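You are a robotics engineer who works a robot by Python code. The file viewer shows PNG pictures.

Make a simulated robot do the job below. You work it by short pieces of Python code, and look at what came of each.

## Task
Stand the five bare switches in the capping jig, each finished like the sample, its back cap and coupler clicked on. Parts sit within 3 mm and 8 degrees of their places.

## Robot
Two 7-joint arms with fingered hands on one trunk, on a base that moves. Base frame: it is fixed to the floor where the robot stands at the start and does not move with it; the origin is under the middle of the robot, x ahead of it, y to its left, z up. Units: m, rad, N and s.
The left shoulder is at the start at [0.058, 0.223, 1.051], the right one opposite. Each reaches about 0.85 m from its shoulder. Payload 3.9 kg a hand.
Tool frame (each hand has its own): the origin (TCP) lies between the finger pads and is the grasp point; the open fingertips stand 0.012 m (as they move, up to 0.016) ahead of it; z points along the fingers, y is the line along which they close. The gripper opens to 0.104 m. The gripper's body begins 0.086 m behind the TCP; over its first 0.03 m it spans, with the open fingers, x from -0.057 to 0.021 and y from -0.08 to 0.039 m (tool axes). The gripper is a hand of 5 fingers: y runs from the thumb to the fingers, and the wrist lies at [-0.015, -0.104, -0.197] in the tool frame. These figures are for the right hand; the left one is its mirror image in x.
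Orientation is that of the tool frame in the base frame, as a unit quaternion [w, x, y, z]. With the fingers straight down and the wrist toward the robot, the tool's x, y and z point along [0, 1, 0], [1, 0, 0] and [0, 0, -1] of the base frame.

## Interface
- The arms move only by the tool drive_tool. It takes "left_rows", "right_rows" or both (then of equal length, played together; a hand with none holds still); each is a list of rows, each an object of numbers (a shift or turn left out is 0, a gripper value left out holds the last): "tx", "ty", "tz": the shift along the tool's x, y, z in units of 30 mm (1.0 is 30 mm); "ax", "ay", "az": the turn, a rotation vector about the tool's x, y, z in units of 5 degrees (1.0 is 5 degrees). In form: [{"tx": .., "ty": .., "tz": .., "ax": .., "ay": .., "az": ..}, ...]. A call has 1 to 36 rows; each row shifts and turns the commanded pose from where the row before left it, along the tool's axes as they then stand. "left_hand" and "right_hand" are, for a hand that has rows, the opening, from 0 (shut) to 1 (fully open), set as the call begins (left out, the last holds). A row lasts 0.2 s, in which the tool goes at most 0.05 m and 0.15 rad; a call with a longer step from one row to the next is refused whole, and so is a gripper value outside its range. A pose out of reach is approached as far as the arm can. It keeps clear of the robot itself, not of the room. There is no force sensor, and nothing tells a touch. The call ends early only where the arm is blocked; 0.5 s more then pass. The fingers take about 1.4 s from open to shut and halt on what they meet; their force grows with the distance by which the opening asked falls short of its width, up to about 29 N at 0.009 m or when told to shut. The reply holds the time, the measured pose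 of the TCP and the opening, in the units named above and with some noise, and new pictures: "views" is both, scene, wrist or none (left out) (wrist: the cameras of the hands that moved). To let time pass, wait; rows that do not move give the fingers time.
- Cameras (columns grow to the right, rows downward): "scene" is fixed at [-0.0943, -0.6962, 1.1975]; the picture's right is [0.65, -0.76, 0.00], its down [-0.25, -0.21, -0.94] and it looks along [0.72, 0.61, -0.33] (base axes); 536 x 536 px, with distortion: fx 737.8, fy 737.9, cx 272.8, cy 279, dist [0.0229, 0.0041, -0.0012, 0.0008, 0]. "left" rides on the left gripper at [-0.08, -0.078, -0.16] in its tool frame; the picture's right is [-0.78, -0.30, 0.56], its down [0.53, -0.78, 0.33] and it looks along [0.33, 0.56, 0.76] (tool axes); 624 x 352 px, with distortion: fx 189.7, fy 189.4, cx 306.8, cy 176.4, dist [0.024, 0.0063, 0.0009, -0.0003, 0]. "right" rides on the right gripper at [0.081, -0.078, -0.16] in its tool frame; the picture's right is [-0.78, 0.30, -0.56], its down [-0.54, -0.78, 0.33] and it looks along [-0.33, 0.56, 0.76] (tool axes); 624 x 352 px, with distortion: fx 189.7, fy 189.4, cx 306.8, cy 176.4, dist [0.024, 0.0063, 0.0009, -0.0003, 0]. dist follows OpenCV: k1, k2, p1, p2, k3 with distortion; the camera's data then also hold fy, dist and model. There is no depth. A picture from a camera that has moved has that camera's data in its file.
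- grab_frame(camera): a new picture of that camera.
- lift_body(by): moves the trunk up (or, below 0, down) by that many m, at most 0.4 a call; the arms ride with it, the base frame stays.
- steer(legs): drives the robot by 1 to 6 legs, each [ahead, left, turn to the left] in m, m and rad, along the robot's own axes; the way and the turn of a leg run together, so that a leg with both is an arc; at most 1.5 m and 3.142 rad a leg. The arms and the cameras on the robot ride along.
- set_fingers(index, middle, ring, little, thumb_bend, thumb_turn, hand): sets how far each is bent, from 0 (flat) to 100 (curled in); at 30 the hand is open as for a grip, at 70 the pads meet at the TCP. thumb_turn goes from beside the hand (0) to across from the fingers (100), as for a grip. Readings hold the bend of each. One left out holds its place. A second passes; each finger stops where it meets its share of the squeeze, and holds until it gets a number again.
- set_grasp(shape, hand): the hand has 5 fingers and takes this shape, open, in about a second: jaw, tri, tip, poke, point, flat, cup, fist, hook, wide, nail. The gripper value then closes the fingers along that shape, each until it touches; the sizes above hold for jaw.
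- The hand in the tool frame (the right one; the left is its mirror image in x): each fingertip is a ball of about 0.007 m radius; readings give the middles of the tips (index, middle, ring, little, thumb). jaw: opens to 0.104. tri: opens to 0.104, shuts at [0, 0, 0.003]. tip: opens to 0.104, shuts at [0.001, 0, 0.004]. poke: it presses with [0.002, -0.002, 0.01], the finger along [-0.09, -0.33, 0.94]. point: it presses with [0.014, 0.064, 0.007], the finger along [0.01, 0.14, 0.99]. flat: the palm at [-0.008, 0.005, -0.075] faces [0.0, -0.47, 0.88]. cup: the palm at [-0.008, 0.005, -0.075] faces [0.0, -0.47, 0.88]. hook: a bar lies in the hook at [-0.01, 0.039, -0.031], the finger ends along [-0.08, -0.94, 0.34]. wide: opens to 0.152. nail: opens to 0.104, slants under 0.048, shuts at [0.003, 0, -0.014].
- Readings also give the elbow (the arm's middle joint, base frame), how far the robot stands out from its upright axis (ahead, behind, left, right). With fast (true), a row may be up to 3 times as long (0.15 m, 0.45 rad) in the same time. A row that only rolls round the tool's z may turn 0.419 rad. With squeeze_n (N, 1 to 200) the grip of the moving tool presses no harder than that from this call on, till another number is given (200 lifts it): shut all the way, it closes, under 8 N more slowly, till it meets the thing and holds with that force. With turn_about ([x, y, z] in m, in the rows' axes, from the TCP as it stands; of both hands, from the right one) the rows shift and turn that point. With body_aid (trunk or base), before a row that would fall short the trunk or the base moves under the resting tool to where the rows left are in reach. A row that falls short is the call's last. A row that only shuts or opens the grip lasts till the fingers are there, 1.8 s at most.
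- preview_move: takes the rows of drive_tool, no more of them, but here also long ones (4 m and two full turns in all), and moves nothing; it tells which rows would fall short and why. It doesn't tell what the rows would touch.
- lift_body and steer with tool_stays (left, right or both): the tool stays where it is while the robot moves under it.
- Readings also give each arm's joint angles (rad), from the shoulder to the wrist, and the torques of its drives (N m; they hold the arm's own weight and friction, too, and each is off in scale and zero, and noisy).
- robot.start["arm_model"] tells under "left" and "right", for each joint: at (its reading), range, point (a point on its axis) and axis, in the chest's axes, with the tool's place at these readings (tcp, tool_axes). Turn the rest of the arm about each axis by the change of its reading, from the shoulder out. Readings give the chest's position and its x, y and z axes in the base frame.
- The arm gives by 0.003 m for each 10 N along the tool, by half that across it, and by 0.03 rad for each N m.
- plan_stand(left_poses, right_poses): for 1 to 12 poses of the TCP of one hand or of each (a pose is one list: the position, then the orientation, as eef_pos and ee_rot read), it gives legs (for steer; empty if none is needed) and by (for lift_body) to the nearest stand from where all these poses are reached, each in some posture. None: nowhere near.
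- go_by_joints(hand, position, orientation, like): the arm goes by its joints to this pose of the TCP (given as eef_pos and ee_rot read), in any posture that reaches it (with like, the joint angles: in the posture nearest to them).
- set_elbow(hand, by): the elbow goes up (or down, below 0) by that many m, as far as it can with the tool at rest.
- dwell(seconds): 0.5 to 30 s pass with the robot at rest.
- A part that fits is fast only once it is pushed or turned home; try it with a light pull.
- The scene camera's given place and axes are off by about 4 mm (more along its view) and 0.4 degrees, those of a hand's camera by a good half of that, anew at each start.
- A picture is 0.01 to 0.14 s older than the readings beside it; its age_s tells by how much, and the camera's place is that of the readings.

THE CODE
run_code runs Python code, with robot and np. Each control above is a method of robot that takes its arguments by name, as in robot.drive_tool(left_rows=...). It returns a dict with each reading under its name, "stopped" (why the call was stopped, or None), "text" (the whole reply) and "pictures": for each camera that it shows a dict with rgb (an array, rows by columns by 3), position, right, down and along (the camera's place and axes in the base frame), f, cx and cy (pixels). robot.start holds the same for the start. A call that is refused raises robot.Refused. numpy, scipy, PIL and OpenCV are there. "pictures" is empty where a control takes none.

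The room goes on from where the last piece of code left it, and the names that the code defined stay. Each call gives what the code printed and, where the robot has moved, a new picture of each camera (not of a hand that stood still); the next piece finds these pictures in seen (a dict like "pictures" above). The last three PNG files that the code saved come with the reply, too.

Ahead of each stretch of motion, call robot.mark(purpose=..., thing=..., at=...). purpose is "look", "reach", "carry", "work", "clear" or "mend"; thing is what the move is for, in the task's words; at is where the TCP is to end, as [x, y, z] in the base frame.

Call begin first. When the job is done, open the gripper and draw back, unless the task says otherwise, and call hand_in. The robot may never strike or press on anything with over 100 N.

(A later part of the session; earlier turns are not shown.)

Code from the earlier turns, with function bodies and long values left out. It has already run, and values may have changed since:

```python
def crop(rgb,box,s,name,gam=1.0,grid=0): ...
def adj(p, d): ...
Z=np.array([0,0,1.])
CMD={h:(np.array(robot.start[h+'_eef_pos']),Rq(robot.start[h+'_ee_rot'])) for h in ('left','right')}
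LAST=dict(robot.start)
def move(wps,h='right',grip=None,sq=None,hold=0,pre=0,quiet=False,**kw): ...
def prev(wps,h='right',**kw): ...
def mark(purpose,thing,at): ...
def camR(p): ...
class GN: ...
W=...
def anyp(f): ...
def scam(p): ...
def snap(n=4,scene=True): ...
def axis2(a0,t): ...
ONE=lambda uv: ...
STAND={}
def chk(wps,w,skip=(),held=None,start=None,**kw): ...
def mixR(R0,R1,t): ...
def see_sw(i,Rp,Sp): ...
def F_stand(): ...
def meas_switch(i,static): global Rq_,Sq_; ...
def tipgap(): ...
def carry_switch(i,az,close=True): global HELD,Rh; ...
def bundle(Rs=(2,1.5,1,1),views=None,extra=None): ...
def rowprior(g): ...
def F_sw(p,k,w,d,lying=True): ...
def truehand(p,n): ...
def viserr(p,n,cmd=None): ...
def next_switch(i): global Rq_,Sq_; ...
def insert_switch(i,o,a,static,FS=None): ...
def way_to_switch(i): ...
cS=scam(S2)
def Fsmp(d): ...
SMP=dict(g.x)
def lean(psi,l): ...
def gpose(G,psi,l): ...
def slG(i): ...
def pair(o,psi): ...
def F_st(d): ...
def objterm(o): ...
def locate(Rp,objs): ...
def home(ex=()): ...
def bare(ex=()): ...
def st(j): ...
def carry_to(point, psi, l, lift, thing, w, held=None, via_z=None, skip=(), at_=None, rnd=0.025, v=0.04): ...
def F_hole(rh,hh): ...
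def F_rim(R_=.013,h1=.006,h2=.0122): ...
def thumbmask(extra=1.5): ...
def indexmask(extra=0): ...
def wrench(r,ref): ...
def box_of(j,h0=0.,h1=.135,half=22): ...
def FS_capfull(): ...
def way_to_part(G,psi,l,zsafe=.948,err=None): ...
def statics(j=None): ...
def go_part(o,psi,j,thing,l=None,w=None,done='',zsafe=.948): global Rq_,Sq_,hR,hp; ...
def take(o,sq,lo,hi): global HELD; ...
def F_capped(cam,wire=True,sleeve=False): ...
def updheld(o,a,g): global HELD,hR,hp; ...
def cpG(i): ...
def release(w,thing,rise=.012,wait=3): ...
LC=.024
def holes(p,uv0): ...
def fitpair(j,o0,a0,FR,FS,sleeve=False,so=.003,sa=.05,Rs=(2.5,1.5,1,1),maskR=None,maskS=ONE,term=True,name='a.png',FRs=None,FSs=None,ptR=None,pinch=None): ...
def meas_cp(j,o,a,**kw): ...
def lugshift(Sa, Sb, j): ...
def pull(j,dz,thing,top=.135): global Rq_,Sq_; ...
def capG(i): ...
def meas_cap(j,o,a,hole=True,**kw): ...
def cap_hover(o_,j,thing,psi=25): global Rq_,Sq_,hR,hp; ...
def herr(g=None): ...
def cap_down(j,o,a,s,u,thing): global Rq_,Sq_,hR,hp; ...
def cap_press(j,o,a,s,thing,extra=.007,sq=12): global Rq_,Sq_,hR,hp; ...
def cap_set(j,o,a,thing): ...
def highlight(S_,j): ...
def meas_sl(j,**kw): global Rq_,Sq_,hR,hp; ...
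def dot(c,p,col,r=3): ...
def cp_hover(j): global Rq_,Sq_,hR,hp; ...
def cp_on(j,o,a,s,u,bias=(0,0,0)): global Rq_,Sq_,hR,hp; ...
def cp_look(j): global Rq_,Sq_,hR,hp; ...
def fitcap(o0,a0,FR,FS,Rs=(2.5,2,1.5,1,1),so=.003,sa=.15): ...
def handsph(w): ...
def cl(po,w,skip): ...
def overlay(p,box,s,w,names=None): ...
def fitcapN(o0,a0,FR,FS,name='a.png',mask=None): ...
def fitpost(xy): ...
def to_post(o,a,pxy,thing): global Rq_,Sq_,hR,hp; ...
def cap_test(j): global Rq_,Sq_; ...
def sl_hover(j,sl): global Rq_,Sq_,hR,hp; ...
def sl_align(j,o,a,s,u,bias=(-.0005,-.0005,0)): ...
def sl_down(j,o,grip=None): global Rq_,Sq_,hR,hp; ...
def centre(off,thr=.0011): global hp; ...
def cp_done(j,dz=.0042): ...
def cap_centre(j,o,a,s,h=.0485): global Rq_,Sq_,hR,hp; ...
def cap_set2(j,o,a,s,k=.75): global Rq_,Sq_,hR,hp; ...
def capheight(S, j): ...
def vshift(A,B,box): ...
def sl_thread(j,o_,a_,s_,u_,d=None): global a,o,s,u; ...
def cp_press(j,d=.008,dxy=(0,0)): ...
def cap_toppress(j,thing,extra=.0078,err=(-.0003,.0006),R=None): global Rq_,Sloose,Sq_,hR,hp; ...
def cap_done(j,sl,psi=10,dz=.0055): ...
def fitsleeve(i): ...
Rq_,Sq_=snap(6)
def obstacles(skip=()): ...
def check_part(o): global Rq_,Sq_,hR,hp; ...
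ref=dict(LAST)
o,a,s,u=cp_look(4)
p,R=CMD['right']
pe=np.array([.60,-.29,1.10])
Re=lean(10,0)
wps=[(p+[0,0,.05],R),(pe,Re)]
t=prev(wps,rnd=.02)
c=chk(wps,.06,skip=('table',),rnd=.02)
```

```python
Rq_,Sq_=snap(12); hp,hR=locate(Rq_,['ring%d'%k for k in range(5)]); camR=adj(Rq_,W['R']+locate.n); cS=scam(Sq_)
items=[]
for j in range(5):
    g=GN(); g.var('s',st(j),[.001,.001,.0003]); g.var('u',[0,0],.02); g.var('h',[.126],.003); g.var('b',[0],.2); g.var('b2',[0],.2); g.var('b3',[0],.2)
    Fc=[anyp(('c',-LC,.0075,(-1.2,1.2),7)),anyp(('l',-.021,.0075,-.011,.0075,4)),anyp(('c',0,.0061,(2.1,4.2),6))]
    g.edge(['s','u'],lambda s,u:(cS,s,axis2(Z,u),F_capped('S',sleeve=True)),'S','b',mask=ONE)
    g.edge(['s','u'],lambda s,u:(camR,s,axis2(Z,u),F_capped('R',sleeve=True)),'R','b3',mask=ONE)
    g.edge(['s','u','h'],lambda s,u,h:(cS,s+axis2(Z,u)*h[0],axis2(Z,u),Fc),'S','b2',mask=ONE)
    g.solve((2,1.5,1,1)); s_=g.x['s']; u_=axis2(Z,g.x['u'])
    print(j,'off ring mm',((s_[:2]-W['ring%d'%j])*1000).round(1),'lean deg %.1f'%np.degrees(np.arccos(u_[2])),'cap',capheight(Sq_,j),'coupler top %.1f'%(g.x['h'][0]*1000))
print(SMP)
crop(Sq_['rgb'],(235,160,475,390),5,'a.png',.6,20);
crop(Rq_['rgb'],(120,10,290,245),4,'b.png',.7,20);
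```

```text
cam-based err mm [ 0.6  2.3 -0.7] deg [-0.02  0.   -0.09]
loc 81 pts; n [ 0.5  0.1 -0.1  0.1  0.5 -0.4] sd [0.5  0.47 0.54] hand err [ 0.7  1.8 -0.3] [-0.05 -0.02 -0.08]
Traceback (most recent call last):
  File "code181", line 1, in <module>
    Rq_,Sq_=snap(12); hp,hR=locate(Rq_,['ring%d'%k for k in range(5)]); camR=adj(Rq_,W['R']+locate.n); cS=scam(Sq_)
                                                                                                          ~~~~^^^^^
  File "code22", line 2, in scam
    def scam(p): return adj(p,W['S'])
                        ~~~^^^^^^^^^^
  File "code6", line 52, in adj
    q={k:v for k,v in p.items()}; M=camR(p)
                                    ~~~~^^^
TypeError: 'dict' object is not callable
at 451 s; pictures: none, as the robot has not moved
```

```python
cRr=camR
def camR(p): return np.array([p['right'],p['down'],p['along']])
cS=scam(Sq_)
for j in range(5):
    g=GN(); g.var('s',st(j),[.001,.001,.0003]); g.var('u',[0,0],.02); g.var('h',[.126],.003); g.var('b',[0],.2); g.var('b2',[0],.2); g.var('b3',[0],.2)
    Fc=[anyp(('c',-LC,.0075,(-1.2,1.2),7)),anyp(('l',-.021,.0075,-.011,.0075,4)),anyp(('c',0,.0061,(2.1,4.2),6))]
    g.edge(['s','u'],lambda s,u:(cS,s,axis2(Z,u),F_capped('S',sleeve=True)),'S','b',mask=ONE)
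    g.edge(['s','u'],lambda s,u:(cRr,s,axis2(Z,u),F_capped('R',sleeve=True)),'R','b3',mask=ONE)
    g.edge(['s','u','h'],lambda s,u,h:(cS,s+axis2(Z,u)*h[0],axis2(Z,u),Fc),'S','b2',mask=ONE)
    g.solve((2,1.5,1,1)); s_=g.x['s']; u_=axis2(Z,g.x['u'])
    print(j,'off ring mm',((s_[:2]-W['ring%d'%j])*1000).round(1),'lean deg %.1f'%np.degrees(np.arccos(u_[2])),'cap',capheight(Sq_,j),'coupler top %.1f'%(g.x['h'][0]*1000))
print(SMP)
crop(Sq_['rgb'],(235,160,475,390),5,'a.png',.6,20);
crop(Rq_['rgb'],(120,10,290,245),4,'b.png',.7,20);
```

```text
0 off ring mm [0.1 0.2] lean deg 0.6 cap [np.float64(41.77), np.float64(41.7)] coupler top 126.0
1 off ring mm [0.3 0.2] lean deg 0.3 cap [np.float64(41.46), np.float64(41.79)] coupler top 126.1
2 off ring mm [ 0.1 -0.2] lean deg 0.2 cap [np.float64(41.7), np.float64(41.55)] coupler top 126.4
3 off ring mm [-0.  -0.2] lean deg 0.3 cap [np.float64(41.8), np.float64(41.82)] coupler top 126.4
4 off ring mm [ 0.1 -0.3] lean deg 0.3 cap [np.float64(41.69), np.float64(41.35)] coupler top 126.4
{'o': array([0.8399, 0.0137, 0.8473]), 'd': array([0.0411, 0.1017, 0.1259])}
at 451 s; pictures: a.png, b.png
```

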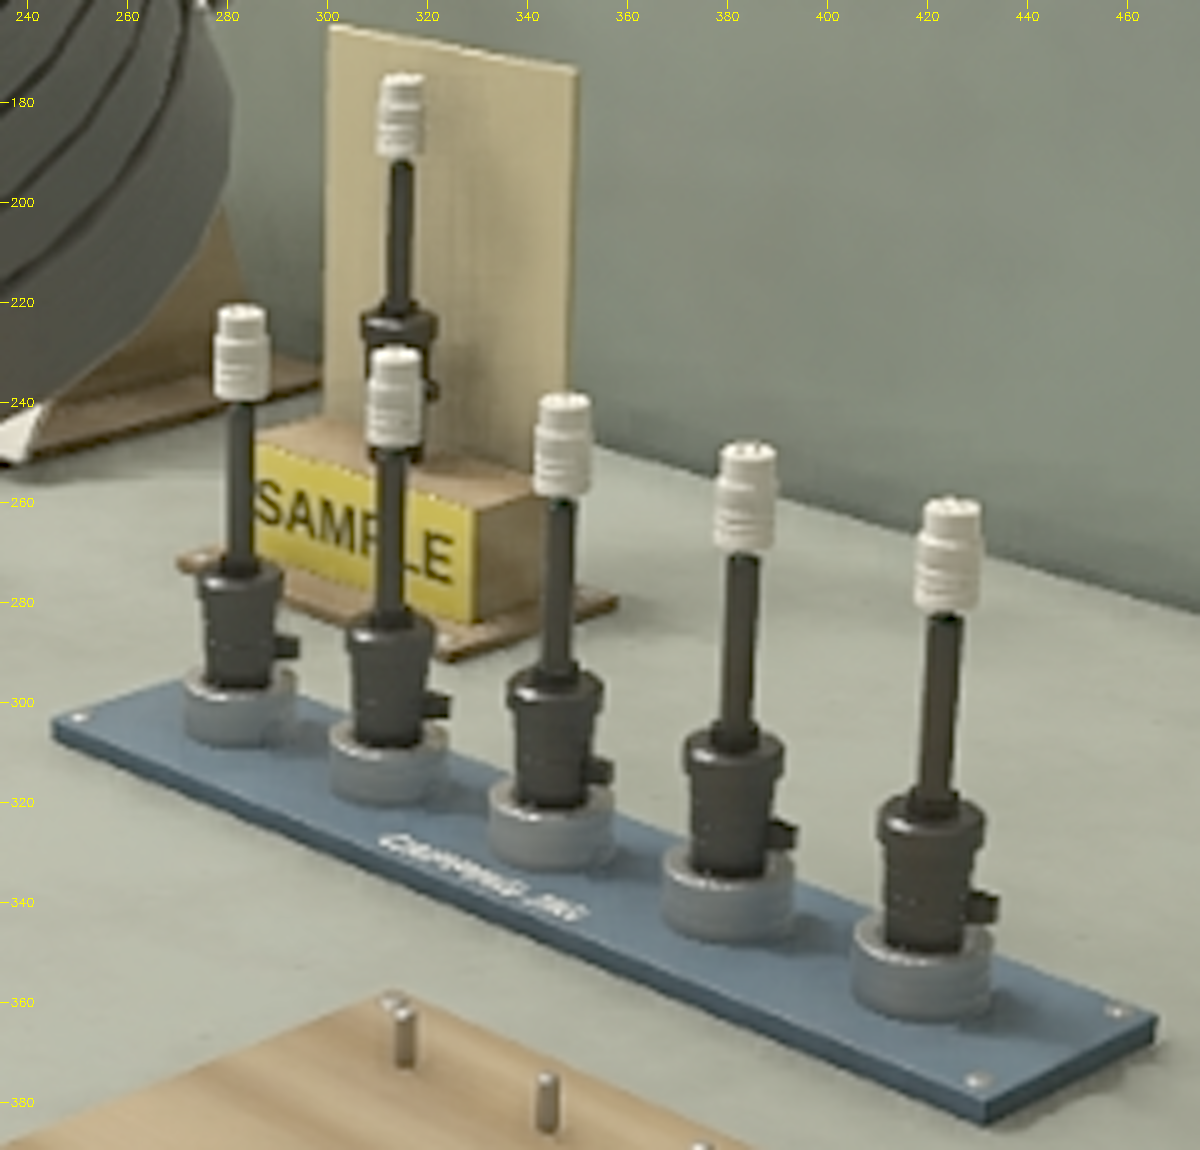

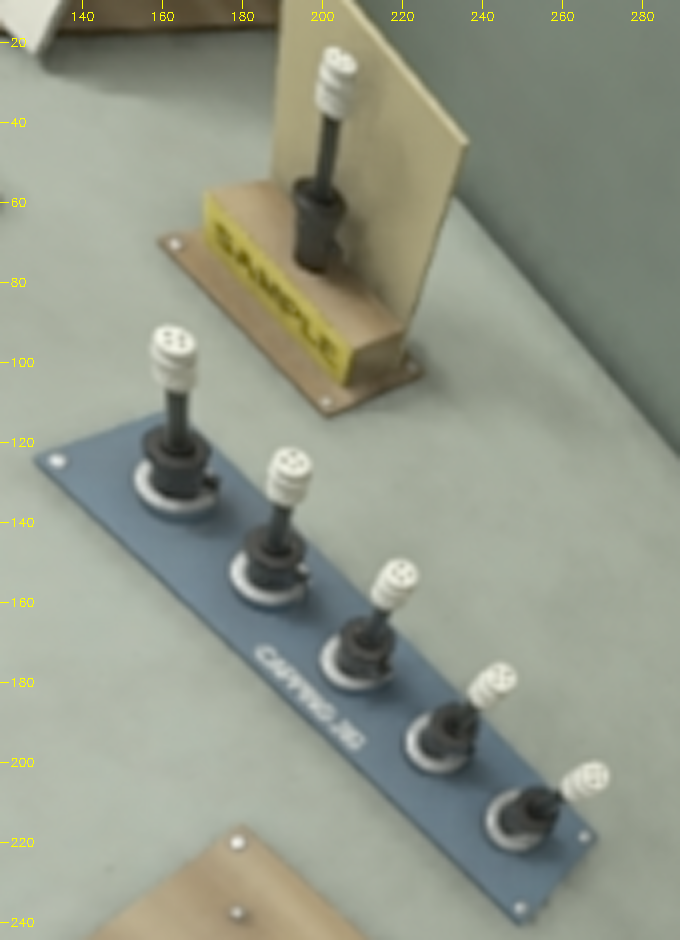

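Request:
hand_in()

```text
Handed in.
```

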